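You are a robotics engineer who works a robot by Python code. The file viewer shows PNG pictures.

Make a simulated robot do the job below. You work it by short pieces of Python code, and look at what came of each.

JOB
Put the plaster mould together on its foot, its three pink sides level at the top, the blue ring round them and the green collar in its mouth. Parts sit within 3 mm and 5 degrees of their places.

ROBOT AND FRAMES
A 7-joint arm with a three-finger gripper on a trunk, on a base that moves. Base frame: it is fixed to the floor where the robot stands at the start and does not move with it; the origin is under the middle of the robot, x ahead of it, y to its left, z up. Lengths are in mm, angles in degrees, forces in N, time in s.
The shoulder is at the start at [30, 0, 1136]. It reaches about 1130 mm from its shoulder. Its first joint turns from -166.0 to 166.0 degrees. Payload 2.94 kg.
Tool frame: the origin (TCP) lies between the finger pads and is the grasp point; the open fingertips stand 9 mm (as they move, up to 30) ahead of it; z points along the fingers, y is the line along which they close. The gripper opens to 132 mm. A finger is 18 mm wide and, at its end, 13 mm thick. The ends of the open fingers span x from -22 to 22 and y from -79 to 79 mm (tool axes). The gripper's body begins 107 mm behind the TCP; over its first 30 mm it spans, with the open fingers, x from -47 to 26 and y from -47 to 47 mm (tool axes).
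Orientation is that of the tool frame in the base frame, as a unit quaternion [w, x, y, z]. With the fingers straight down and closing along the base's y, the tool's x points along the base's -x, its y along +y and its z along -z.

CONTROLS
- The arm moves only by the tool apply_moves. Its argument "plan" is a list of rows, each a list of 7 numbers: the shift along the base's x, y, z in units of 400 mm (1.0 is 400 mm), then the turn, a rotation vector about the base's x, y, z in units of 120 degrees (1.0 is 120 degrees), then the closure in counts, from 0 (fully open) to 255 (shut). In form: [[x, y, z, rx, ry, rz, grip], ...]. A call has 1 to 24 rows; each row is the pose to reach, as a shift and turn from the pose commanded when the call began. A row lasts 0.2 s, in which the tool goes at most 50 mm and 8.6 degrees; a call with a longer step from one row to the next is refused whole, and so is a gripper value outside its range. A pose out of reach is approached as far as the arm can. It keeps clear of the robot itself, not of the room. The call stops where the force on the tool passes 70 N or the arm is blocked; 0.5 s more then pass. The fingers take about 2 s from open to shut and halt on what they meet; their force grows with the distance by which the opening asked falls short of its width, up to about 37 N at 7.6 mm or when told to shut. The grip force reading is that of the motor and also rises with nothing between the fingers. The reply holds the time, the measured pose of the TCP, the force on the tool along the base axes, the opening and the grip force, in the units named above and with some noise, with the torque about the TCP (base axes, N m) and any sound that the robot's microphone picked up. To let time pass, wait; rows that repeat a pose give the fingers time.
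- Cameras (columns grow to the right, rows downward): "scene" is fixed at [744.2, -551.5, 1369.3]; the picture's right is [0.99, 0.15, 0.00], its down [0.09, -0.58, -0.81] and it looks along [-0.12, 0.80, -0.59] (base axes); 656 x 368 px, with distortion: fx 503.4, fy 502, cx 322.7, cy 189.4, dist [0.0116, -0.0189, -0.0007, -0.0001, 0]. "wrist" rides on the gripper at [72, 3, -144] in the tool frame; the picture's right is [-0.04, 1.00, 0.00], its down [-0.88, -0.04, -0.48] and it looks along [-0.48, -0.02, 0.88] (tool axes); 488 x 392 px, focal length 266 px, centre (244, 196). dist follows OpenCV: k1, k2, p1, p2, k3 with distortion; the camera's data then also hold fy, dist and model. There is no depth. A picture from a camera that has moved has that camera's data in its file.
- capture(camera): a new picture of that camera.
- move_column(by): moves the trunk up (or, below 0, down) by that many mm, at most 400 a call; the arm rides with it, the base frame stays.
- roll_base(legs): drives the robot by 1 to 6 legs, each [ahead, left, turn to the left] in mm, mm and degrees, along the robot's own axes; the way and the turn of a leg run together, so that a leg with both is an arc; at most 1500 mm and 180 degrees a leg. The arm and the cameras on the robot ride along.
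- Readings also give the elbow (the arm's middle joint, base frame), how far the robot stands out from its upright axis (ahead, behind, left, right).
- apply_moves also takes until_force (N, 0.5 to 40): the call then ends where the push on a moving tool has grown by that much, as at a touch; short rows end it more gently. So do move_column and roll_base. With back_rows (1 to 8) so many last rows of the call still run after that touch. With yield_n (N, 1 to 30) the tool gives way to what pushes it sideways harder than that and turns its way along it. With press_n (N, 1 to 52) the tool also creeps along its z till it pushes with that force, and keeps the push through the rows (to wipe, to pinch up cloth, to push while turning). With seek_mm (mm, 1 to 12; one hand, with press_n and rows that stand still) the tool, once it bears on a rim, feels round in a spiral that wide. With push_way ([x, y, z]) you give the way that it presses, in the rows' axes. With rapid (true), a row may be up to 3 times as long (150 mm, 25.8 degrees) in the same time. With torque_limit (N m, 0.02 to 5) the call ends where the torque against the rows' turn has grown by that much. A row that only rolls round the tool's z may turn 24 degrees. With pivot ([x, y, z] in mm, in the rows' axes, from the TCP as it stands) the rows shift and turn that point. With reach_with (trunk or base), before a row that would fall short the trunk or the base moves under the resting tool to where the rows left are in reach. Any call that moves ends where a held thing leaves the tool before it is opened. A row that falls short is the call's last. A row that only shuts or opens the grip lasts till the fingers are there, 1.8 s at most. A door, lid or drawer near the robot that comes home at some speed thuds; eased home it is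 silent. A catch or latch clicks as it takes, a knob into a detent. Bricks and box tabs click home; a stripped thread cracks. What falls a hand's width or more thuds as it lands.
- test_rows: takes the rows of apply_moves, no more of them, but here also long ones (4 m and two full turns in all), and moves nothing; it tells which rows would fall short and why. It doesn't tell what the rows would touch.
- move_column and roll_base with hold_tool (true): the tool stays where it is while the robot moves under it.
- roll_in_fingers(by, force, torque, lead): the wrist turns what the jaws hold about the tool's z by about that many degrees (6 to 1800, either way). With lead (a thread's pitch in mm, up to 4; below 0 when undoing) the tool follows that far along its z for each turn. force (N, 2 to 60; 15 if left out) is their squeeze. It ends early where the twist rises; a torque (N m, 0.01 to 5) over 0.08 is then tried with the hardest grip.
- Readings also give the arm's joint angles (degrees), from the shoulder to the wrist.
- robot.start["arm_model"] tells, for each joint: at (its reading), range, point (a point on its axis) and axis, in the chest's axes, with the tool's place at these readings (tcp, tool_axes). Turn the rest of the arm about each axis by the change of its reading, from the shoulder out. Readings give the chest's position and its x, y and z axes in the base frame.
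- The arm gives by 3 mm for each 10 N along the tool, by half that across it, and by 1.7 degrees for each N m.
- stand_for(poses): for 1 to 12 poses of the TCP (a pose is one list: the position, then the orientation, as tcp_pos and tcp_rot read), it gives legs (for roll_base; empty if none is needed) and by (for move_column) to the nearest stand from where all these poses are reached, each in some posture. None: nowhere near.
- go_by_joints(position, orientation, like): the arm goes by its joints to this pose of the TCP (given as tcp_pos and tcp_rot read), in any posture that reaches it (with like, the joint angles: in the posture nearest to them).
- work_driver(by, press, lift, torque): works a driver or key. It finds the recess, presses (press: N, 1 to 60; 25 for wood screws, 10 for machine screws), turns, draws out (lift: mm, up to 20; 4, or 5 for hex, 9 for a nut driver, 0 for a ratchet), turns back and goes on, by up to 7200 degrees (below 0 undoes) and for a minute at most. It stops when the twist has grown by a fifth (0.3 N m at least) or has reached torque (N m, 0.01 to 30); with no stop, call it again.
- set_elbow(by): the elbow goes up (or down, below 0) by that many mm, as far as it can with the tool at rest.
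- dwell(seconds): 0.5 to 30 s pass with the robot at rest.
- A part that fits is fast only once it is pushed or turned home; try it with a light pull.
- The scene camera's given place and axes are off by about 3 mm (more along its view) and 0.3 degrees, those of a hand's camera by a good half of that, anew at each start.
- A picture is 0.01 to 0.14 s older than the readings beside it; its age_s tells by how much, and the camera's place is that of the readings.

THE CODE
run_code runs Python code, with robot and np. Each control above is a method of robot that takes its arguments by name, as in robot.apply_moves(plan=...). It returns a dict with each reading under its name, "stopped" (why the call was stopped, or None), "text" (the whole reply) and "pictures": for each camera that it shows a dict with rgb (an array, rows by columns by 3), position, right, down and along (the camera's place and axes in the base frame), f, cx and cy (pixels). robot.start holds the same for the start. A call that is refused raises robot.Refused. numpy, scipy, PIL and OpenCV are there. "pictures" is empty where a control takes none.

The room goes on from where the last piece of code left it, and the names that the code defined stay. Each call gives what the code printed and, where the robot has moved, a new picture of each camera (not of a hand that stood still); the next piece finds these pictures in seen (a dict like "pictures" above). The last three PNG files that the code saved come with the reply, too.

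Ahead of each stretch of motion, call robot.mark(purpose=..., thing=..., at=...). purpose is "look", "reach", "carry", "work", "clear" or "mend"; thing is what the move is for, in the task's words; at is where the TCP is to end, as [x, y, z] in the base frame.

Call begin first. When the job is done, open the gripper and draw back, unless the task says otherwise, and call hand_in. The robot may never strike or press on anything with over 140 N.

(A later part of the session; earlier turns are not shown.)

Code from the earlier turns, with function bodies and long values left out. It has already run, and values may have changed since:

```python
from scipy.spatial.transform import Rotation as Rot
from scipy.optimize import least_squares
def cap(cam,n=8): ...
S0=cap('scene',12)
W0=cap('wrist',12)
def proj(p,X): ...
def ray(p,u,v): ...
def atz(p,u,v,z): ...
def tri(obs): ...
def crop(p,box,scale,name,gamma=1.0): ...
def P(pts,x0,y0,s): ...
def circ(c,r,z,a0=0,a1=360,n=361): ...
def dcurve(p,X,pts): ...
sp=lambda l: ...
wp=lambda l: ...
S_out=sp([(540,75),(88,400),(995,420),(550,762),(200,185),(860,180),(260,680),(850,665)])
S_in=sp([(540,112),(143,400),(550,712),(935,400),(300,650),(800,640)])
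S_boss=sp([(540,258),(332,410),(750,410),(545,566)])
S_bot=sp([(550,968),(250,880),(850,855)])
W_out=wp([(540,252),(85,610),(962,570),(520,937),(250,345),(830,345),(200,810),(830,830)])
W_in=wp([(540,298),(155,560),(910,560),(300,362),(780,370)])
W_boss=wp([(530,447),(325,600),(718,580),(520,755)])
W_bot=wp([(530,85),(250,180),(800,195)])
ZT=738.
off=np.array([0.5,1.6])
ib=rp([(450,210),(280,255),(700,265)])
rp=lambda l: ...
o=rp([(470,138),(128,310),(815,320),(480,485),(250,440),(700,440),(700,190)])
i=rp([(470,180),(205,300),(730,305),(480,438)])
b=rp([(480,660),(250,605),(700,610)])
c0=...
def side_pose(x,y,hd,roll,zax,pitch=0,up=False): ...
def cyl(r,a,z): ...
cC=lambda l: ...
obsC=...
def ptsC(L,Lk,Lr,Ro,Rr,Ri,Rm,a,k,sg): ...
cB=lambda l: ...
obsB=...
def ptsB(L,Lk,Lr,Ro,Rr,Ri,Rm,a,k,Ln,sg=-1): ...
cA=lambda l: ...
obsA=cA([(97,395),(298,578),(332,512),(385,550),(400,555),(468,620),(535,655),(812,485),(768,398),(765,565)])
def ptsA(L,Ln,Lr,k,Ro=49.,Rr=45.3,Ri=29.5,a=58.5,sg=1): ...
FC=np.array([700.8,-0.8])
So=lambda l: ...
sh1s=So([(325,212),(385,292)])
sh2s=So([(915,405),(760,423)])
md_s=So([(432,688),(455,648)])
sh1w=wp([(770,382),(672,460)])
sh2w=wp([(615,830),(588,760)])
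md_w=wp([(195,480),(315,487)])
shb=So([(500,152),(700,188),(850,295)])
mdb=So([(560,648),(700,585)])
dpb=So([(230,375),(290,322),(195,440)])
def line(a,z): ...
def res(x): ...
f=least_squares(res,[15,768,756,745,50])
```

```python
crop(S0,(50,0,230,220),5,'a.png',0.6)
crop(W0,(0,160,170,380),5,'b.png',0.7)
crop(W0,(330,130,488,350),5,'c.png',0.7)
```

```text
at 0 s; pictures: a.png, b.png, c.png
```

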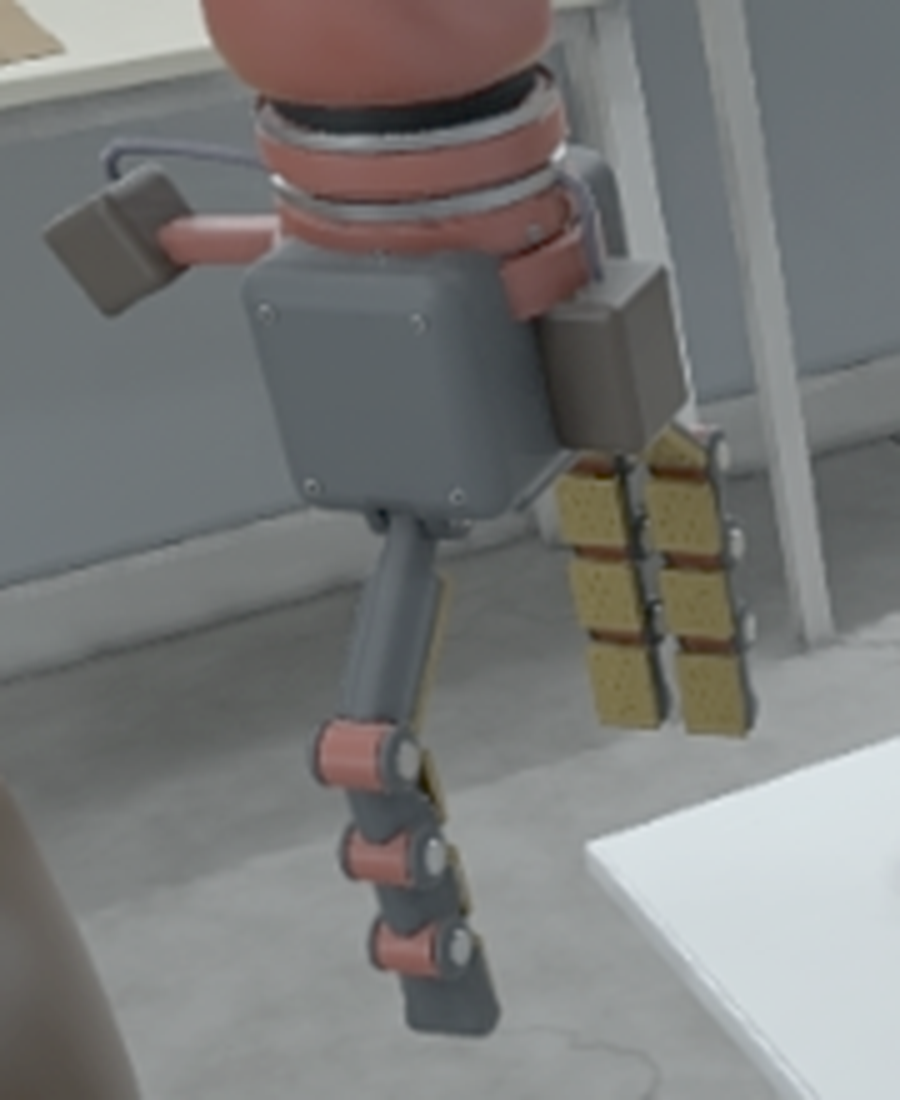

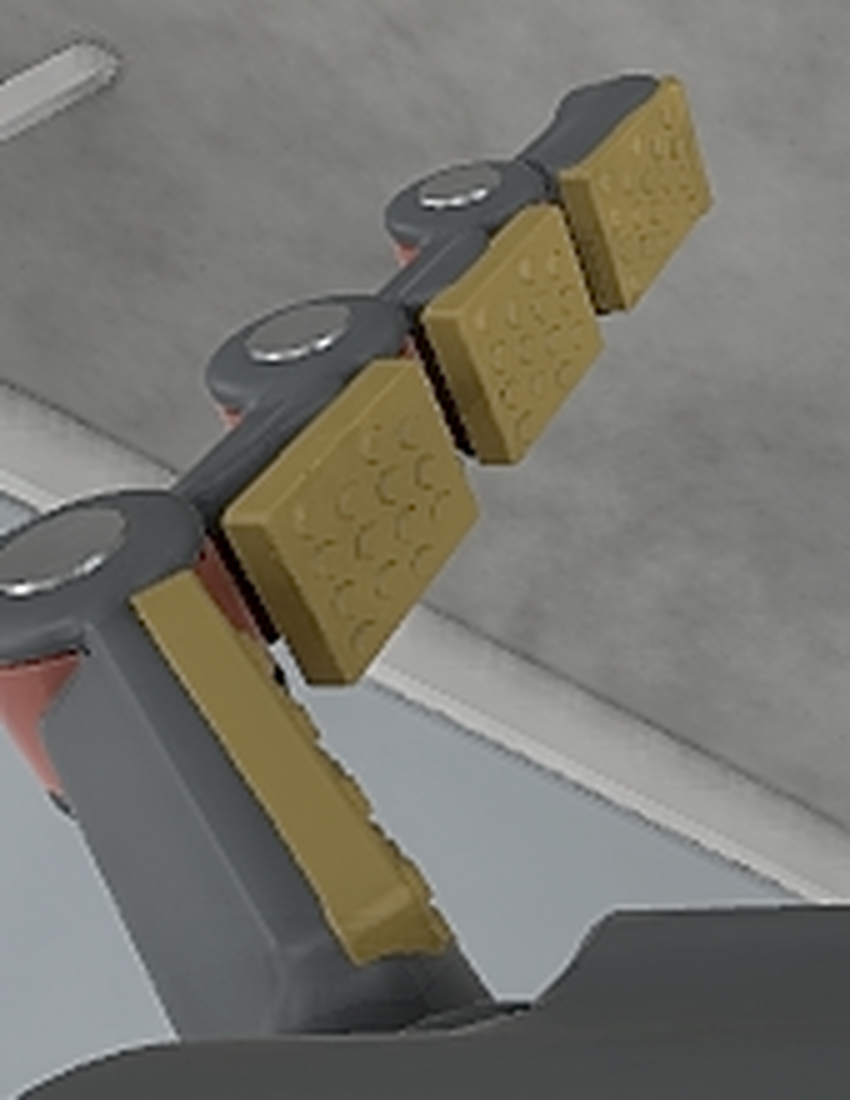

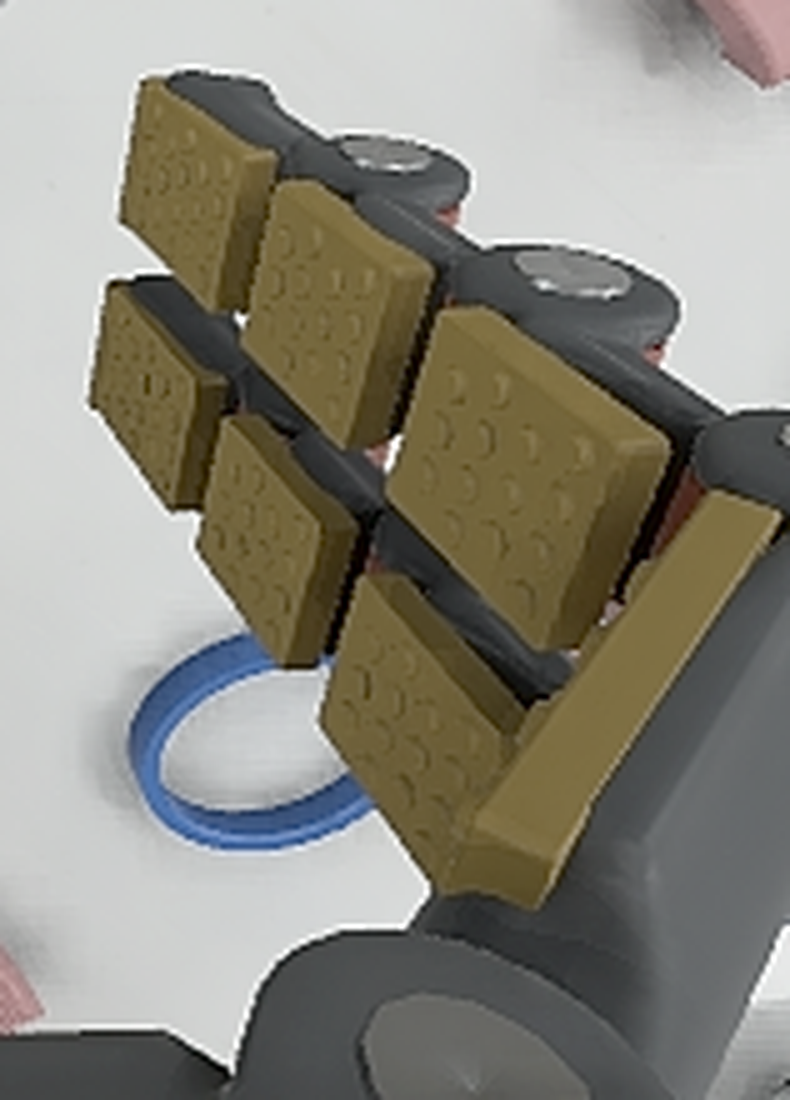

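```python
am=robot.start['arm_model']
Q0=np.array(am['at']);PT=np.array(am['point']);AX=np.array(am['axis']);AX/=np.linalg.norm(AX,axis=1)[:,None];RG=np.array(am['range'])
T0=np.array(am['tcp']);RT0=np.array(am['tool_axes']).T
CH=np.array(robot.start['chest position']);CR=np.array(robot.start['chest axes']).T
def fk(q,dz=0,pts=False):
    R=np.eye(3);t=np.zeros(3);ps=[]
    for i in range(7):
        ps.append(CH+[0,0,dz]+CR@(R@PT[i]+t))
        Ri=Rot.from_rotvec(AX[i]*np.radians(q[i]-Q0[i])).as_matrix()
        t=R@(PT[i]-Ri@PT[i])+t;R=R@Ri
    o=(CH+[0,0,dz]+CR@(R@T0+t),CR@R@RT0)
    return o+(np.array(ps),) if pts else o
def ik(p,R,q0,dz=0,w=0.02,bounded=True):
    def res(q):
        pp,RR=fk(q,dz);return np.concatenate([pp-p,Rot.from_matrix(RR@R.T).as_rotvec()*300,(q-q0)*w])
    f=least_squares(res,np.clip(q0,RG[:,0]+.1,RG[:,1]-.1),bounds=(RG[:,0],RG[:,1]) if bounded else (-np.inf,np.inf))
    return f.x,np.linalg.norm(f.fun[:6])
def hv(h,el=0): 
    return np.array([np.cos(np.radians(h))*np.cos(np.radians(el)),np.sin(np.radians(h))*np.cos(np.radians(el)),np.sin(np.radians(el))])
def Rzx(z,x):
    z=np.array(z,float);z/=np.linalg.norm(z);x=np.array(x,float);x-=z*(x@z);x/=np.linalg.norm(x);return np.stack([x,np.cross(z,x),z],1)
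def q2R(q): return Rot.from_quat([q[1],q[2],q[3],q[0]]).as_matrix()
def R2q(R): q=Rot.from_matrix(R).as_quat();return [q[3],q[0],q[1],q[2]]
DOWN=np.array([0,0,-1.]);UP=-DOWN
print(fk(Q0))
# wrist cam in tool frame
Rt=q2R(robot.start['tcp_rot']);pt=np.array(robot.start['tcp_pos'])
WT=dict(position=Rt.T@(W0['position']-pt),right=Rt.T@W0['right'],down=Rt.T@W0['down'],along=Rt.T@W0['along'],f=W0['f'],cx=244.,cy=196.)
print(WT)
def aty(p,u,v,y):
    d=ray(p,u,v);o=np.array(p['position']);return o+d*(y-o[1])/d[1]
for uv in P([(678,82),(714,200),(590,178),(632,308),(558,208),(605,342),(460,322),(520,460),(420,365),(480,510),(270,528),(355,682)],0,160,5): print('L',aty(WT,*uv,-66.1))
for uv in P([(140,82),(120,215),(240,160),(213,312),(108,287),(90,402),(195,385),(172,508)],330,130,5): print('R',aty(WT,*uv,66.1))
def path_ik(poses,q0,dz=0,n=10):
    q=np.array(q0,float);p0,R0=fk(q,dz);out=[]
    for p,R in poses:
        rv=Rot.from_matrix(R@R0.T).as_rotvec();mx=0
        for s in np.linspace(0,1,n+1)[1:]:
            q,e=ik(p0+(p-p0)*s,Rot.from_rotvec(rv*s).as_matrix()@R0,q,dz);mx=max(mx,e)
        print(np.round(q,0),'err %.1f max %.1f'%(e,mx),'wrist',fk(q,dz,True)[2][5].round(0));p0,R0=np.array(p,float),R
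    return q
pA=np.array([470,335,765.]);RA=Rzx(DOWN,hv(-45))
pA2=np.array([675,-8,805.]);RA2=Rzx(hv(15),UP)
path_ik([(pA+[0,0,100],Rzx(DOWN,hv(-110))),(pA,RA),(pA+[0,0,100],RA),(pA2+[0,0,60],RA2),(pA2,RA2)],Q0)
print()
RA=Rzx(DOWN,hv(135));RA2=Rzx(hv(15),DOWN)
path_ik([(pA,RA),(pA+[0,0,100],RA),(pA2+[0,0,60],RA2),(pA2,RA2)],Q0)
```

```text
(array([ 449.59,  -36.19, 1004.5 ]), array([[-1.,  0.,  0.],
       [-0.,  1.,  0.],
       [-0.,  0., -1.]]))
{'position': array([  72.4,    2.4, -144.7]), 'right': array([-0.04,  1.  ,  0.  ]), 'down': array([-0.88, -0.04, -0.47]), 'along': array([-0.47, -0.02,  0.88]), 'f': 266.1, 'cx': 244.0, 'cy': 196.0}
L [  9.44 -66.1    2.4 ]
L [ -7.76 -66.1    3.93]
L [  9.8  -66.1  -22.79]
L [ -6.75 -66.1  -22.3 ]
L [ 10.32 -66.1  -30.04]
L [ -6.34 -66.1  -29.32]
L [ 10.02 -66.1  -49.48]
L [ -6.11 -66.1  -48.47]
L [ 10.16 -66.1  -55.9 ]
L [ -5.61 -66.1  -55.72]
L [ 10.49 -66.1  -75.23]
L [ -5.34 -66.1  -74.67]
R [21.8  66.1   4.73]
R [ 5.3  66.1   4.17]
R [ 22.21  66.1  -21.31]
R [  5.8   66.1  -22.24]
R [-4.47 66.1   4.18]
R [-21.07  66.1    3.84]
R [ -3.33  66.1  -21.69]
R [-19.08  66.1  -22.27]
[-37.  22.  29.  94.  -0.  34. -33.] err 0.0 max 0.0 wrist [ 470.  335. 1133.]
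[-37.  31.  33.  90.  -0.  26. -98.] err 0.0 max 0.0 wrist [ 470.  335. 1033.]
[-37.  22.  29.  94.  -0.  34. -98.] err 0.0 max 0.0 wrist [ 470.  335. 1133.]
[ -10.    9.   95.   63. -164.   76.   -4.] err 118.4 max 118.4 wrist [402.  67. 871.]
[ -10.   21.   95.   53. -164.   80.   -3.] err 118.9 max 118.9 wrist [402.  68. 809.]

[-37.  31.  33.  90.  -0.  26.  82.] err 0.0 max 0.0 wrist [ 470.  335. 1033.]
[-37.  22.  29.  94.  -0.  34.  82.] err 0.0 max 0.0 wrist [ 470.  335. 1133.]
[ -10.    8.   95.   63. -164.   74.  172.] err 120.1 max 120.1 wrist [406.  67. 878.]
[ -10.   20.   95.   54. -164.   77.  172.] err 121.5 max 121.5 wrist [407.  68. 816.]
at 0 s; pictures: none, as the robot has not moved
```

```python
def sols(p,R,dz=0,n=40,seed=0):
    rg=np.random.default_rng(seed);out=[]
    for i in range(n):
        q0=np.array([-np.degrees(np.arctan2(p[1],p[0])),20,30,90,rg.uniform(-160,160),rg.uniform(-110,110),rg.uniform(-170,170)])
        def res(q):
            pp,RR=fk(q,dz);return np.concatenate([pp-p,Rot.from_matrix(RR@R.T).as_rotvec()*300,(q[2:3]-35)*0.05])
        f=least_squares(res,q0,bounds=(RG[:,0],RG[:,1]))
        if np.linalg.norm(f.fun[:6])<1 and not any(np.abs(f.x-o).max()<5 for o in out): out.append(f.x)
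    return out
for up in (UP,DOWN):
    for dzz in (0,60):
        print(up,dzz,[s.round(0) for s in sols(pA2+[0,0,dzz],Rzx(hv(15),up),n=12)])
def rows_to(poses,p0,R0):
    return [list((np.array(p)-p0)/400)+list(np.degrees(Rot.from_matrix(R@R0.T).as_rotvec())/120)+[g] for p,R,g in poses]
RA=Rzx(DOWN,hv(-45));RA2=Rzx(hv(15),UP)
r=robot.test_rows(plan=rows_to([(pA+[0,0,100],Rzx(DOWN,hv(-110)),0),(pA,RA,0),(pA+[0,0,100],RA,0),(pA2+[0,0,60],RA2,0),(pA2,RA2,0)],pt,Rt))
print(r)
```

```text
[-0. -0.  1.] 0 [array([ 12.,  55.,  35.,  97., 153.,  97.,  -3.])]
[-0. -0.  1.] 60 [array([ 12.,  47.,  35., 103., 153.,  95.,  -2.])]
[ 0.  0. -1.] 0 [array([ 12.,  55.,  35.,  97., -27., -97.,  -3.])]
[ 0.  0. -1.] 60 [array([ 12.,  47.,  35., 103., -27., -95.,  -2.])]
{'stopped': None, 'text': 'every row is in reach', 'every row is in reach': '', 'pictures': {}}
at 0 s; pictures: scene, wrist
```

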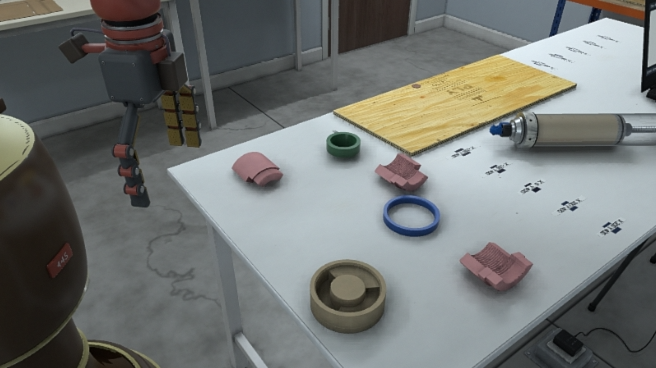

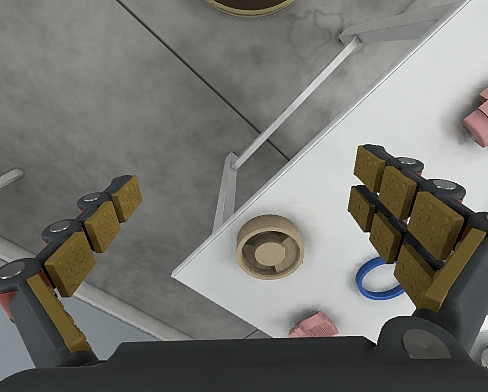

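```python
from scipy.spatial.transform import Slerp
CMD=dict(p=np.array(robot.start['tcp_pos'],float),R=q2R(robot.start['tcp_rot']),g=0)
LAST=[None]
def show(r):
    print('t',r['clock'],'pos',r['tcp_pos'],'rot',r['tcp_rot'],'F',r['wrist_force'],'T',r['ft_torque'],'w',r['width'],'gf',r['gripper_force'],'q',r.get('joint angles'),'stopped',r['stopped'])
    for k in r:
        if k not in('clock','tcp_pos','tcp_rot','wrist_force','ft_torque','width','gripper_force','joint angles','stopped','text','pictures','elbow','trunk travel left (down, up)','robot x, y, heading','stands out','chest position','chest axes'): print('   ',k,r[k])
def send(poses,quiet=False,**kw):
    r=None
    for i in range(0,len(poses),24):
        ch=poses[i:i+24]
        rows=[[float(v) for v in row] for row in rows_to(ch,CMD['p'],CMD['R'])]
        r=robot.apply_moves(plan=rows,**kw);LAST[0]=r
        if r['stopped'] or kw.get('press_n') or kw.get('yield_n'):
            CMD.update(p=np.array(r['tcp_pos'],float),R=q2R(r['tcp_rot']),g=ch[-1][2])
            if r['stopped']: break
        else: CMD.update(p=np.array(ch[-1][0],float),R=ch[-1][1],g=ch[-1][2])
    if not quiet: show(r)
    return r
def dense(way,n=40):
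    out=[(CMD['p'],CMD['R'],CMD['g'])]
    for p,R,g in way:
        p0,R0,g0=out[-1];p=np.array(p,float);rv=Rot.from_matrix(R@R0.T).as_rotvec()
        for s in np.linspace(0,1,n+1)[1:]: out.append((p0+(p-p0)*s,Rot.from_rotvec(rv*s).as_matrix()@R0,g0+(g-g0)*s))
    return out
def resample(d,v=42,w=7.5,gs=22,ease=True,smooth=0):
    Pp=np.array([x[0] for x in d]);Rs=Rot.from_matrix(np.array([x[1] for x in d]));G=np.array([x[2] for x in d],float)
    c=np.maximum(np.maximum(np.linalg.norm(np.diff(Pp,axis=0),axis=1)/v,np.degrees((Rs[1:]*Rs[:-1].inv()).magnitude())/w),np.abs(np.diff(G))/gs)+1e-6
    s=np.concatenate([[0],np.cumsum(c)]);Lt=s[-1]
    n=int(np.ceil(Lt))+(1 if ease and Lt>1 else 0)
    wts=np.ones(n)
    if ease and n>2: wts[0]=wts[-1]=0.5
    ts=np.minimum(np.cumsum(wts)/wts.sum()*Lt,Lt);sl=Slerp(s,Rs)
    def at(t):
        h=min(smooth,t,Lt-t);tt=np.linspace(t-h,t+h,9)
        return (np.array([np.interp(tt,s,Pp[:,k]).mean() for k in range(3)]),sl([t]).as_matrix()[0],int(round(np.interp(t,s,G))))
    return [at(t) for t in ts]
def go(way,v=42,w=7.5,smooth=0.8,**kw): return send(resample(dense(way),v,w,smooth=smooth),**kw)
def wcap(n=6):
    r=robot.capture(camera='wrist');p=cap('wrist',n);return p
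robot.mark(purpose='reach',thing='long pink side',at=[469,335,764])
RA=Rzx(DOWN,hv(-45))
r=go([([469,335,865],RA,50)])
W1=cap('wrist',8);S1=cap('scene',8);W1['r']=r
crop(W1,(0,0,488,392),2,'a.png')
```

```text
t 5.6 pos [467.1, 333.2, 865.3] rot [-0.001, 0.925, -0.381, -0.002] F [-0.3, 0.1, 0.3] T [0.0, 0.0, 0.04] w 106.5 gf 0.1 q [-37.3, 20.5, 30.1, 95.1, 0.3, 34.0, -98.1] stopped None
    joints allow a turn about the tool's z of [270.0, -70.0]
at 6 s; pictures: scene, wrist, a.png
```

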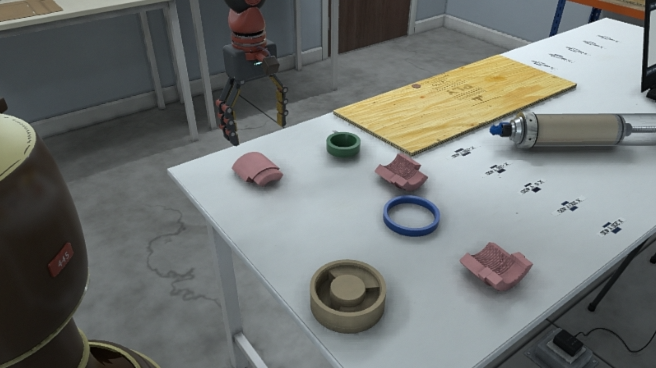

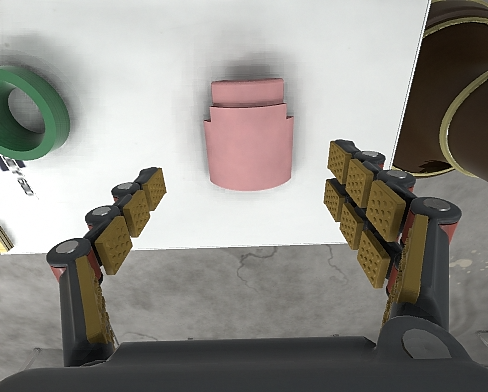

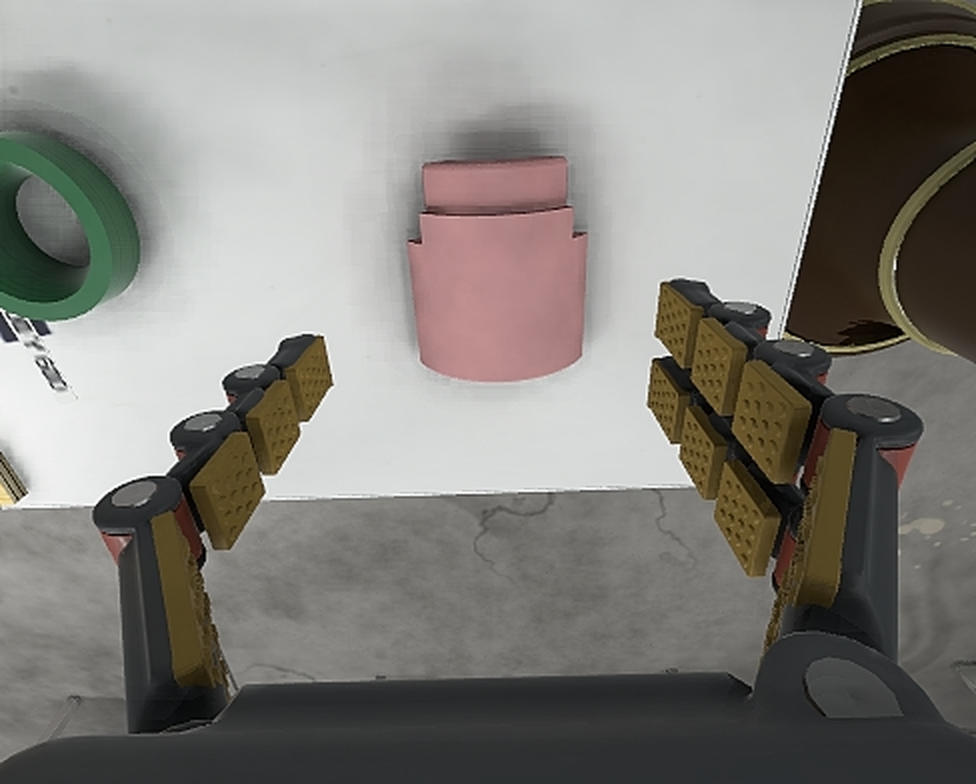

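```python
r=robot.capture(camera='wrist');print(r['text']);print({k:v for k,v in W1.items() if k not in('rgb','f32','r')})
crop(W1,(190,68,310,198),8,'a.png',1.0)
crop(S1,(205,85,300,160),12,'b.png',0.7)
crop(W1,(315,130,395,260),8,'c.png',0.7)
```

```text
taken
{'position': array([ 516.8,  280.7, 1010.1]), 'right': array([-0.74, -0.68, -0.  ]), 'down': array([-0.6 ,  0.65,  0.48]), 'along': array([-0.32,  0.35, -0.88]), 'f': 266.1, 'cx': 244.0, 'cy': 196.0, 'age_s': 0.036, 'std': np.float32(7.8380485)}
at 6 s; pictures: a.png, b.png, c.png
```

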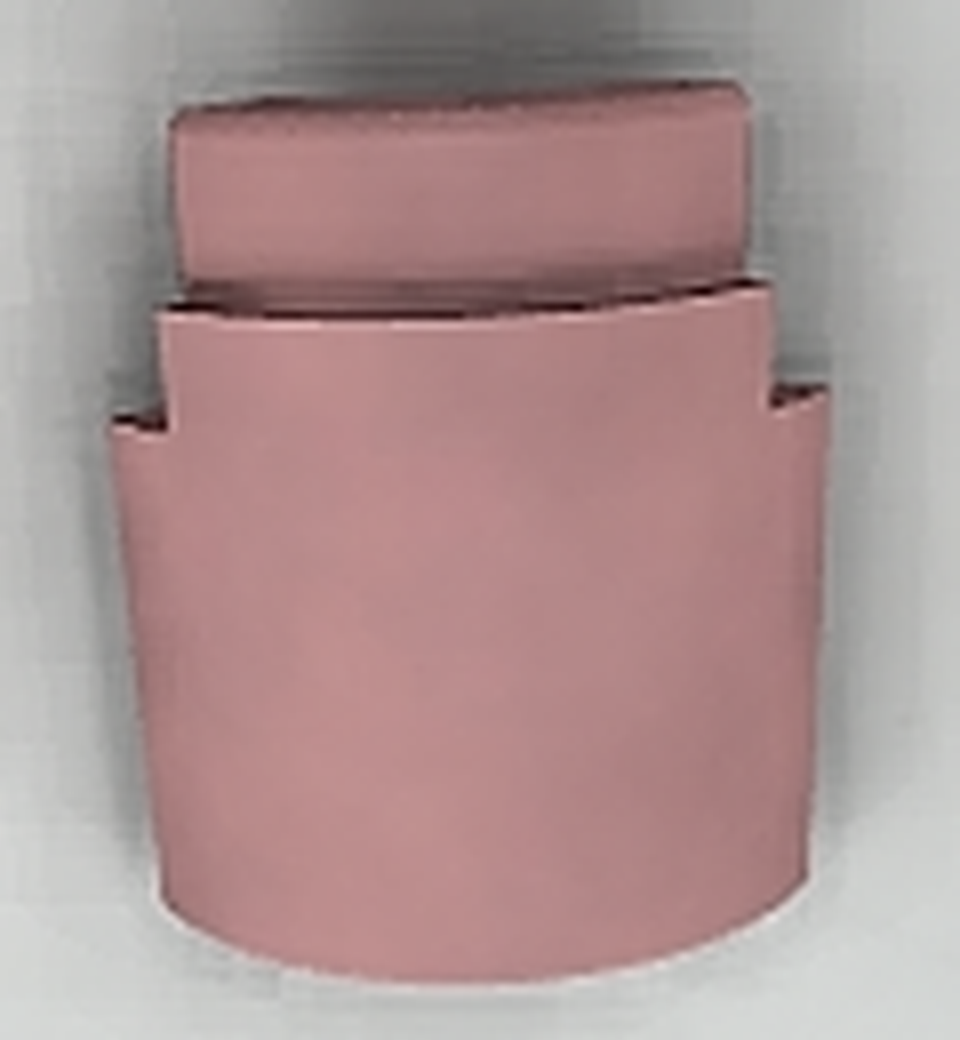

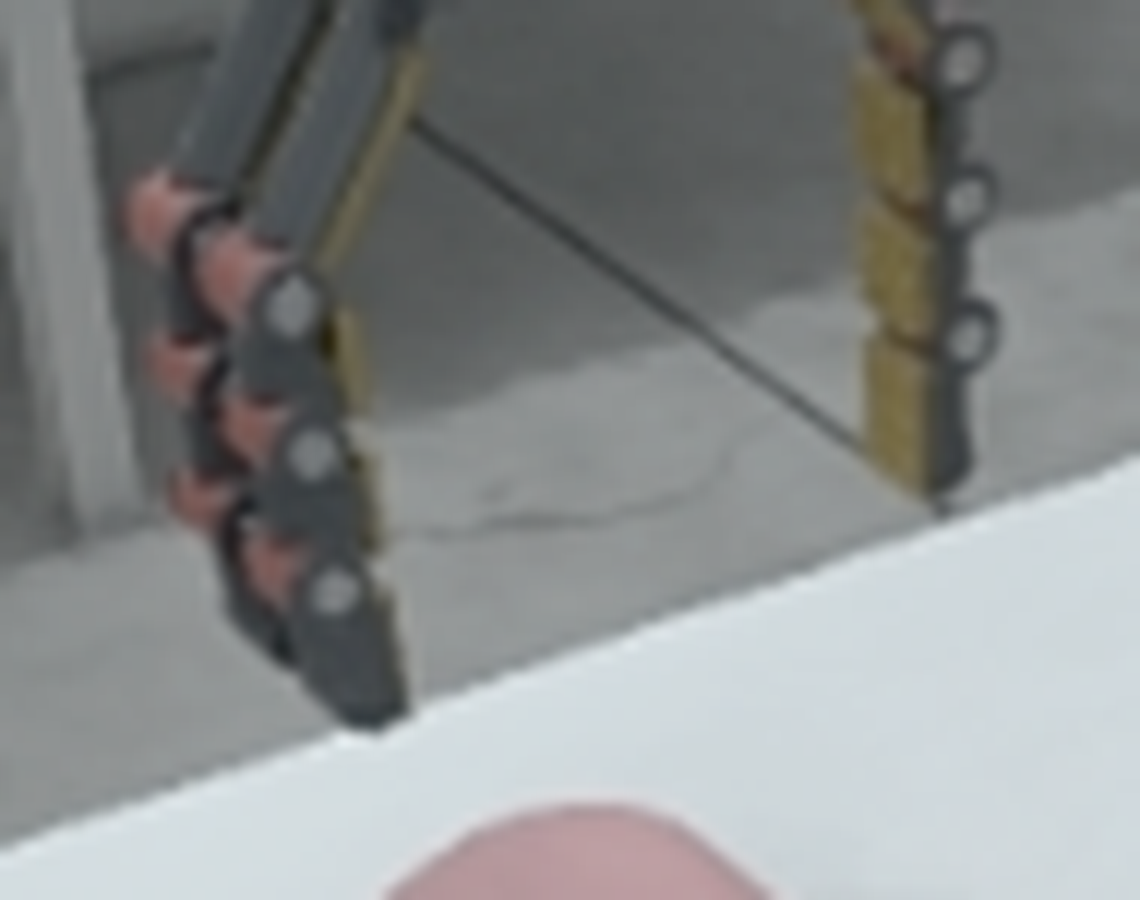

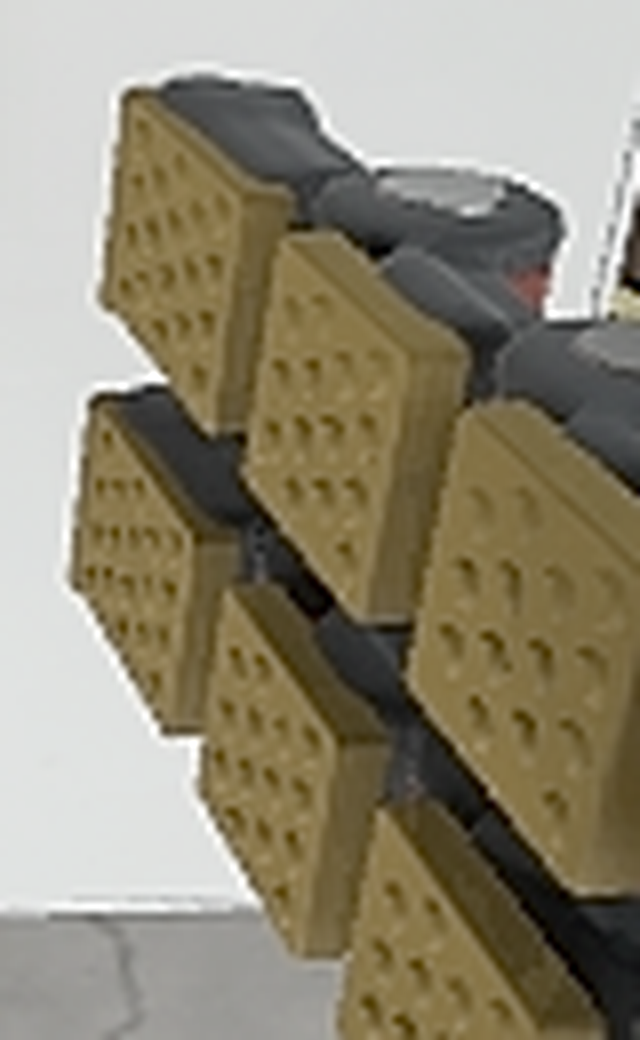

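```python
obsAw=P([(108,430),(166,435),(160,318),(186,300),(172,122),(163,897),(830,398),(771,410),(773,290),(746,278),(749,97),(808,873)],190,68,8)
def ptsAw(L,Ln,Lr,k,Ro,Rr,Ri,a):
    o=[]
    for sg in (-1,1): o+=[cyl(Ro,sg*a,-Ln),cyl(Ro,sg*(a-k),-Ln),cyl(Ro,sg*(a-k),-Lr),cyl(Rr,sg*(a-k),-Lr),cyl(Rr,sg*(a-k),-1),cyl(Ro,sg*a,-L)]
    return np.array(o)
arcb=P([(480,985),(300,962),(680,945)],190,68,8);arcr=P([(400,320),(600,312)],190,68,8)
arcbs=cA([(400,163),(250,210),(160,300)])-off;arcrs=cA([(650,385),(520,425)])-off
def arc(r,a0,a1,z,n=80): return np.array([cyl(r,a,z) for a in np.linspace(a0,a1,n)])
def res(x):
    L,Ln,Lr,k,Ro,Rr,a=x[4:11];Ri=29.5;o=x[11:13]
    R,t=side_pose(*x[:3],0,x[3]-Ri*np.cos(np.radians(a)),up=True)
    tf=lambda X:X@R.T+t
    return np.concatenate([(proj(W1,tf(ptsAw(L,Ln,Lr,k,Ro,Rr,Ri,a)))-obsAw).ravel(),(proj(S0,tf(ptsA(L,Ln,Lr,k,Ro,Rr,Ri,a)))-(obsA-off+o)).ravel(),
      dcurve(W1,tf(arc(Ro,-a,a,-L)),arcb),dcurve(W1,tf(arc(Ro,-a,a,-Lr)),arcr),dcurve(S0,tf(arc(Ro,-a,a,-L)),arcbs+o),dcurve(S0,tf(arc(Ro,-a,a,-Lr)),arcrs+o),(o-off)*0.2])
f=least_squares(res,[503,300,-45,738,100,34,20,15,49,45,58.5,0.5,1.6]);print(f.x,f.fun)
J=f.jac;print('sd',np.sqrt(np.diag(np.linalg.inv(J.T@J)))*0.35)
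for uv in P([(127,92),(100,300),(245,195),(218,432),(92,402),(70,582),(197,542),(172,732)],315,130,8): print('R',aty(WT,*uv,53.25))
Rt1=q2R(W1['r']['tcp_rot']);pt1=np.array(W1['r']['tcp_pos'])
for z in (9,14,19,24):
    print(z,((proj(S1,np.array([[22,53.25,z],[9,-53.25,z],[-9,-53.25,z]])@Rt1.T+pt1)-off-[205,85])*12).round(0).tolist())
```

```text
[500.29 294.85 -45.06 745.49  96.68  34.05  19.85  15.92  48.92  44.46  60.14  -2.03  -0.07] [ 0.14 -0.95  0.41  0.73 -0.45 -0.85  0.18  0.6  -0.17  0.08 -0.01  0.69 -0.05 -0.71  0.03  0.73  0.34 -0.67 -0.3   0.37 -0.05 -0.02 -0.14  0.7   0.05  0.24
 -0.4   0.29  0.16 -0.45 -0.29 -0.09  0.06  0.3  -0.04  0.04 -0.12 -0.    0.58 -0.19 -0.07  0.18  0.06 -0.17 -1.12 -0.13  0.08  0.42  0.01 -0.18 -0.4   0.21
  0.42  0.21 -0.51 -0.33]
sd [0.2  0.19 0.11 1.59 0.56 0.3  0.23 0.53 0.48 0.5  0.87 0.13 0.5 ]
R [22.27 53.25 14.65]
R [ 4.82 53.25 15.46]
R [ 23.36  53.25 -11.88]
R [  6.81  53.25 -13.18]
R [-3.82 53.25 14.53]
R [-21.11  53.25  14.91]
R [ -2.28  53.25 -12.29]
R [-18.08  53.25 -12.79]
9 [[383.0, 672.0], [883.0, 457.0], [829.0, 418.0]]
14 [[386.0, 698.0], [885.0, 482.0], [830.0, 443.0]]
19 [[389.0, 724.0], [886.0, 507.0], [832.0, 467.0]]
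24 [[392.0, 749.0], [887.0, 532.0], [833.0, 492.0]]
at 6 s; pictures: none, as the robot has not moved
```

```python
def adj(p,d):
    # d: 3 position (camera axes), 3 rotation deg (camera axes)
    M=np.stack([p['right'],p['down'],p['along']],1);U,_,Vt=np.linalg.svd(M);M=U@Vt
    M2=M@Rot.from_rotvec(np.radians(d[3:6])).as_matrix();q=dict(p)
    q.update(position=np.array(p['position'])+M@d[:3],right=M2[:,0],down=M2[:,1],along=M2[:,2]);return q
ringS=dict(o=P([(480,95),(250,150),(120,320),(910,380),(750,190),(550,598),(300,528),(800,535)],375,188,14),
 i=P([(480,135),(168,310),(838,400),(550,560),(280,175),(720,205),(300,490)],375,188,14),b=P([(550,682),(250,595),(800,600)],375,188,14),ib=P([(450,210),(280,255),(700,265)],375,188,14))
crop(W0,(350,250,415,305),14,'a.png',0.8)
crop(W1,(0,58,80,168),9,'b.png',0.7)
crop(S0,(125,135,215,215),11,'c.png',0.7)
```

```text
at 6 s; pictures: a.png, b.png, c.png
```

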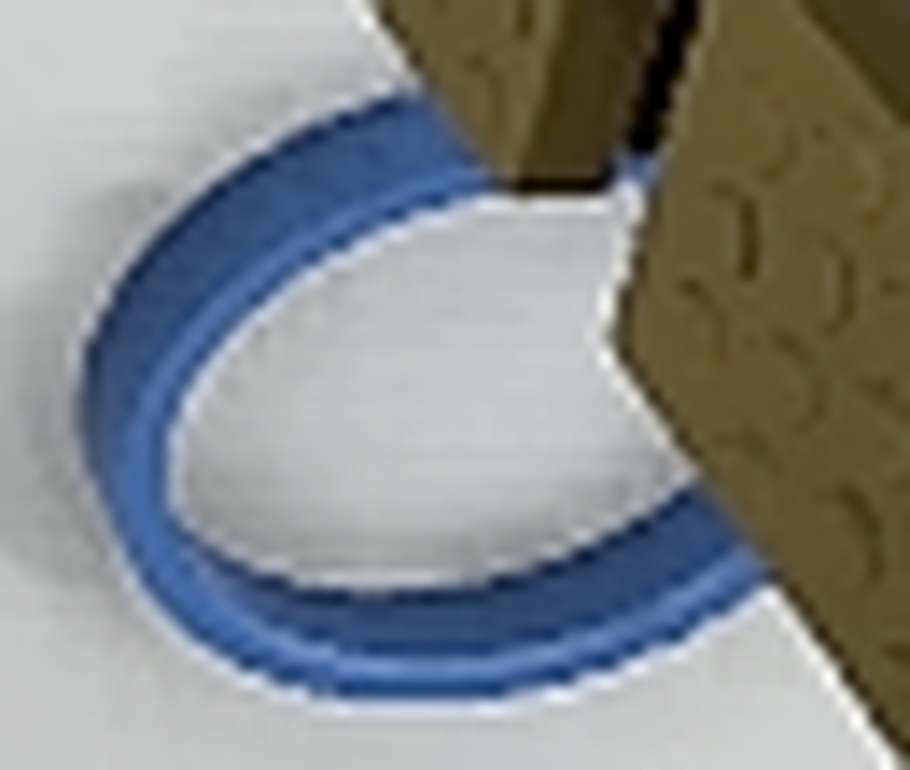

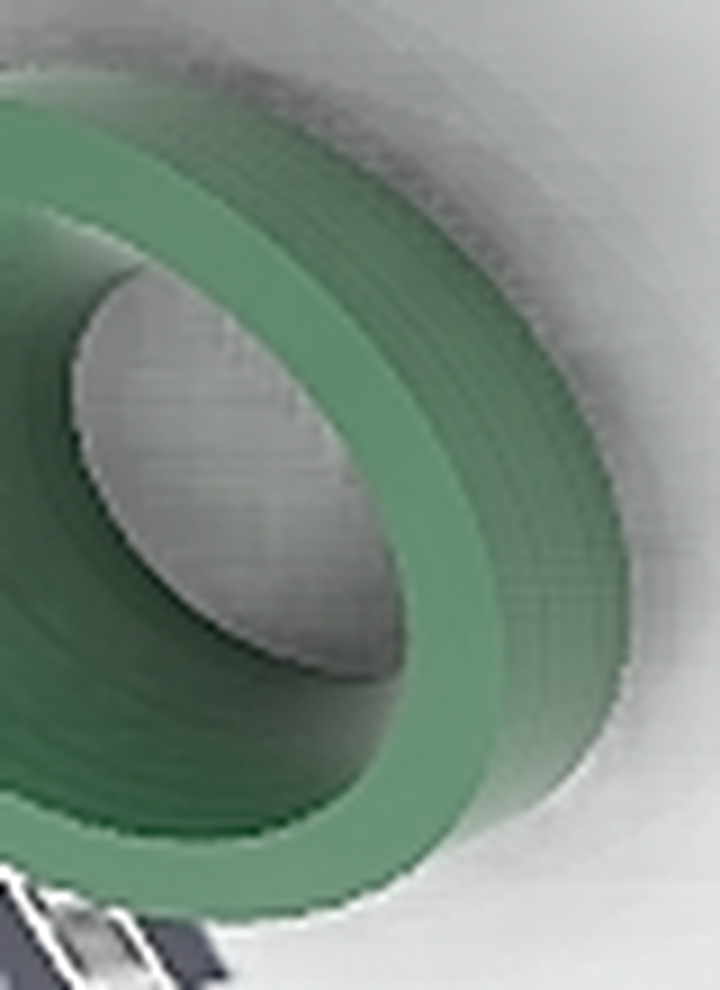

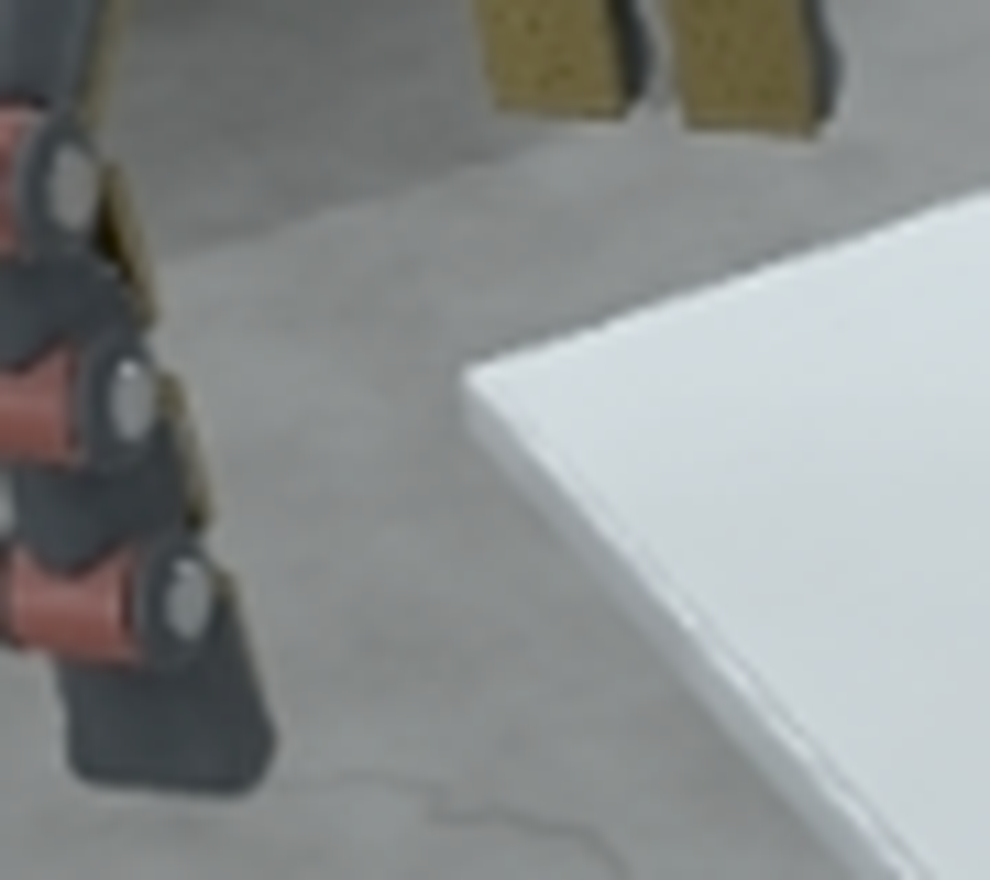

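```python
ringW=dict(o=P([(400,702),(200,640),(620,660),(740,600)],350,250,14),i=P([(168,460),(250,305),(400,215)],350,250,14),b=P([(380,100),(200,195),(85,370)],350,250,14),ib=P([(400,592),(280,578),(600,538)],350,250,14))
colS=dict(o=P([(470,138),(128,310),(815,320),(480,485),(250,440),(700,440),(700,190)],320,125,20),i=P([(470,180),(205,300),(730,305),(480,438)],320,125,20),b=P([(480,660),(250,605),(700,610)],320,125,20))
colW=dict(o=P([(20,100),(250,225),(420,420),(503,630),(230,922),(400,875)],0,58,9),i=P([(30,205),(250,335),(410,620),(190,842),(340,790)],0,58,9),b=P([(300,130),(500,295),(632,590),(580,765)],0,58,9),ib=P([(72,400),(130,545),(250,648),(370,682),(105,295)],0,58,9))
tipS0=P([(497,108),(622,120),(685,125),(815,137)],125,135,11); tipW0=P([(140,82),(120,215),(108,287),(90,402)],330,130,5)
tipW0L=P([(678,82),(714,200)],0,160,5)
tipW1=P([(127,92),(100,300),(92,402),(70,582)],315,130,8);tipS1=P([(405,712),(925,505),(868,462)],205,85,12)
def tips(y,z,hw=8.6): return np.array([[13+hw,y,z],[13-hw,y,z],[-13+hw,y,z],[-13-hw,y,z]])
names='zt fx fy fh Ro Ri Rb fs ax ay ah L Ln Lr k So Sr a rx ry rh rRo rRi cx cy cH ch cRo cRi cRb z0 z1 dy'.split()
x0=[740,701,-1,40,59.6,52.4,27.3,-2,501,296,-45,98,34,20,16,49,45,59,800,236,14,54,47,639,460,32,23,40,30.5,24,6,16,0]+[0]*12
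def terms(x):
    v=dict(zip(names,x));n=len(names);ds=x[n:n+6];dw=x[n+6:n+12];zt=v['zt']
    s=adj(S0,ds);w0=adj(W0,dw);w1=adj(W1,dw);wt=adj(WT,dw);T={}
    c=(v['fx'],v['fy']);r=[]
    for p,o,i,b,bo in((s,S_out,S_in,S_boss,S_bot),(w0,W_out,W_in,W_boss,W_bot)):
        r+=[dcurve(p,circ(c,v['Ro'],zt+v['fh']),o),dcurve(p,circ(c,v['Ri'],zt+v['fh']),i),dcurve(p,circ(c,v['Rb'],zt+v['fh']+v['fs']),b),dcurve(p,circ(c,v['Ro'],zt),bo)]
    T['foot']=np.concatenate(r)
    L,Ln,Lr,k,Ro,Rr,a=[v[q] for q in 'L Ln Lr k So Sr a'.split()];Ri=29.5
    R,t=side_pose(v['ax'],v['ay'],v['ah'],0,zt-Ri*np.cos(np.radians(a)),up=True);tf=lambda X:X@R.T+t
    T['A']=np.concatenate([(proj(w1,tf(ptsAw(L,Ln,Lr,k,Ro,Rr,Ri,a)))-obsAw).ravel(),(proj(s,tf(ptsA(L,Ln,Lr,k,Ro,Rr,Ri,a)))-(obsA-off)).ravel(),
      dcurve(w1,tf(arc(Ro,-a,a,-L)),arcb),dcurve(w1,tf(arc(Ro,-a,a,-Lr)),arcr),dcurve(s,tf(arc(Ro,-a,a,-L)),arcbs),dcurve(s,tf(arc(Ro,-a,a,-Lr)),arcrs)])
    c=(v['rx'],v['ry']);r=[]
    for p,d in((s,ringS),(w0,ringW)): r+=[dcurve(p,circ(c,v['rRo'],zt+v['rh']),d['o']),dcurve(p,circ(c,v['rRi'],zt+v['rh']),d['i']),dcurve(p,circ(c,v['rRo'],zt),d['b']),dcurve(p,circ(c,v['rRi'],zt),d['ib'])]
    T['ring']=np.concatenate(r)
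    c=(v['cx'],v['cy']);r=[dcurve(w1,circ(c,v['cRb'],zt),colW['ib'])]
    for p,d in((s,colS),(w1,colW)): r+=[dcurve(p,circ(c,v['cRo'],zt+v['cH']),d['o']),dcurve(p,circ(c,v['cRi'],zt+v['cH']),d['i']),dcurve(p,circ(c,v['cRo'],zt+v['cH']-v['ch']),d['b'])]
    T['col']=np.concatenate(r)
    y0=66.1+v['dy'];y1=53.25+v['dy']
    T['tips']=np.concatenate([(proj(s,tips(y0,v['z0'])@Rt.T+pt)-tipS0).ravel(),(proj(wt,tips(y0,v['z0']))-tipW0).ravel()*.5,(proj(wt,[[8.6,-y0,v['z0']],[-8.6,-y0,v['z0']]])-tipW0L).ravel()*.5,
       (proj(wt,tips(y1,v['z1']))-tipW1).ravel()*.5,(proj(s,np.array([[21.6,y1,v['z1']],[8.6,-y1,v['z1']],[-8.6,-y1,v['z1']]])@Rt1.T+pt1)-tipS1).ravel()*.7])
    T['prior']=0.4*np.concatenate([ds/[3,3,5,.3,.3,.3],dw/[1.7,1.7,2.5,.18,.18,.18]])
    return T
f=least_squares(lambda x:np.concatenate(list(terms(x).values())),x0,loss='soft_l1',f_scale=0.7)
J=f.jac;sd=np.sqrt(np.diag(np.linalg.inv(J.T@J)))*0.4
print({k:(round(a,1),round(b,1)) for k,a,b in zip(names,f.x.tolist(),sd.tolist())});print(f.x[-12:],sd[-12:])
for k,t in terms(f.x).items(): print(k,np.sqrt((t**2).mean()).round(2),np.abs(t).max().round(2))
BA1=f.x.copy();V=dict(zip(names,f.x));DS=f.x[-12:-6];DW=f.x[-6:]
```

```text
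{'zt': (743.9, 2.4), 'fx': (696.3, 1.0), 'fy': (-1.3, 0.7), 'fh': (38.6, 0.6), 'Ro': (59.1, 0.3), 'Ri': (51.9, 0.3), 'Rb': (27.0, 0.3), 'fs': (-2.0, 0.6), 'ax': (499.9, 0.3), 'ay': (294.7, 0.4), 'ah': (-45.1, 0.2), 'L': (96.8, 0.5), 'Ln': (34.0, 0.4), 'Lr': (19.9, 0.3), 'k': (15.9, 0.7), 'So': (49.2, 0.6), 'Sr': (44.8, 0.6), 'a': (59.8, 1.2), 'rx': (793.4, 1.1), 'ry': (231.5, 1.2), 'rh': (14.3, 0.6), 'rRo': (53.9, 0.4), 'rRi': (46.9, 0.4), 'cx': (633.3, 0.7), 'cy': (455.7, 1.0), 'cH': (30.8, 0.6), 'ch': (22.1, 0.5), 'cRo': (39.3, 0.2), 'cRi': (30.5, 0.2), 'cRb': (22.3, 0.4), 'z0': (5.3, 2.0), 'z1': (15.9, 2.1), 'dy': (0.4, 0.4)}
[ 0.32 -1.89  3.76 -0.14 -0.29 -0.02  0.27  0.12  0.71  0.09  0.    0.04] [1.86 1.92 2.88 0.1  0.09 0.11 0.44 1.   1.82 0.1  0.11 0.11]
foot 0.42 1.39
A 0.41 1.26
ring 0.39 0.92
col 0.23 0.55
tips 0.21 0.56
prior 0.18 0.38
at 6 s; pictures: none, as the robot has not moved
```

```python
s=adj(S0,DS);w0=adj(W0,DW);ZT=V['zt'];FC=np.array([V['fx'],V['fy']]);ZR=ZT+V['fh']
def res(x):
    a,z1,z2,z3,Rg=x
    return np.concatenate([dcurve(s,line(a+120,z1),sh1s-off),dcurve(s,line(a,z1),sh2s-off),dcurve(s,line(a+240,z2),md_s-off),
       dcurve(w0,line(a+120,z1),sh1w),dcurve(w0,line(a,z1),sh2w),dcurve(w0,line(a+240,z2),md_w),
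       dcurve(s,circ(FC,Rg,z1),shb-off),dcurve(s,circ(FC,27.,z2),mdb-off),dcurve(s,circ(FC,Rg,z3),dpb-off)])
f=least_squares(res,[15,772,762,752,50]);print('steps',f.x,ZR-f.x[1:4],f.fun)
def res(x):
    R,t=side_pose(*x[:4],ZT+x[7])
    return (proj(s,ptsC(*x[4:],-1)@R.T+t)-(obsC-off)).ravel()
f=least_squares(res,[970,70,-50,0,90,35,20,51,46,30,30,59,10]);print('C',f.x,np.abs(f.fun).max());XC=f.x
wB=np.ones((15,2));wB[[10,12]]=0
def res(x):
    R,t=side_pose(*x[:4],ZT+49)
    return ((proj(s,ptsB(x[4],33.3,20,49,45,29.5,28.7,59,16.5,34)@R.T+t)-(obsB-off))*wB).ravel()
f=least_squares(res,[790,330,-50,0,90]);print('B',f.x,f.fun);XB=f.x
```

```text
steps [ 15.07 775.83 764.65 754.8   50.12] [ 6.69 17.88 27.73] [-0.89  0.42 -0.32 -0.76  0.17  0.3  -0.17 -0.08  0.7   0.5   0.48 -0.59 -0.72 -0.29  0.33  0.08  0.35 -0.06 -0.5   0.93]
C [957.58  66.54 -50.5    1.03  79.09  33.02  19.96  47.97  44.41  29.44  28.33  58.28  17.11] 0.7808728341984761
B [801.55 320.67 -45.27   8.49  89.38] [-0.62  0.25 -0.45 -0.02 -0.94  0.45  0.49 -0.27  0.08 -0.25 -0.37 -0.26  0.16  0.27  0.2  -0.03 -0.62 -0.08  1.19  0.59 -0.   -0.   -0.27  0.11 -0.   -0.
  0.3   0.32  0.84 -1.19]
at 6 s; pictures: none, as the robot has not moved
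```

```python
RA=Rzx(DOWN,hv(-45.1))
gA=np.array([V['ax'],V['ay'],0])-43*hv(-45.1)
err=CMD['p']-np.array(LAST[0]['tcp_pos']);print(gA,err)
robot.mark(purpose='reach',thing='long pink side',at=[float(gA[0]),float(gA[1]),768])
e=np.array([err[0],err[1],0])*0.7
r=go([(gA+e+[0,0,820],RA,70),(gA+e+[0,0,774],RA,72)],v=30)
W2=cap('wrist',4);W2['r']=r
crop(W2,(100,60,400,330),4,'a.png')
```

```text
[469.57 325.16   0.  ] [ 1.9  1.8 -0.3]
t 7.1 pos [470.6, 323.7, 776.1] rot [-0.001, 0.924, -0.381, 0.002] F [0.2, -0.2, -0.1] T [0.0, 0.01, 0.04] w 95.6 gf 0.0 q [-36.3, 28.1, 34.0, 92.0, -0.2, 25.4, -98.6] stopped None
    joints allow a turn about the tool's z of [270.0, -70.0]
at 7 s; pictures: scene, wrist, a.png
```

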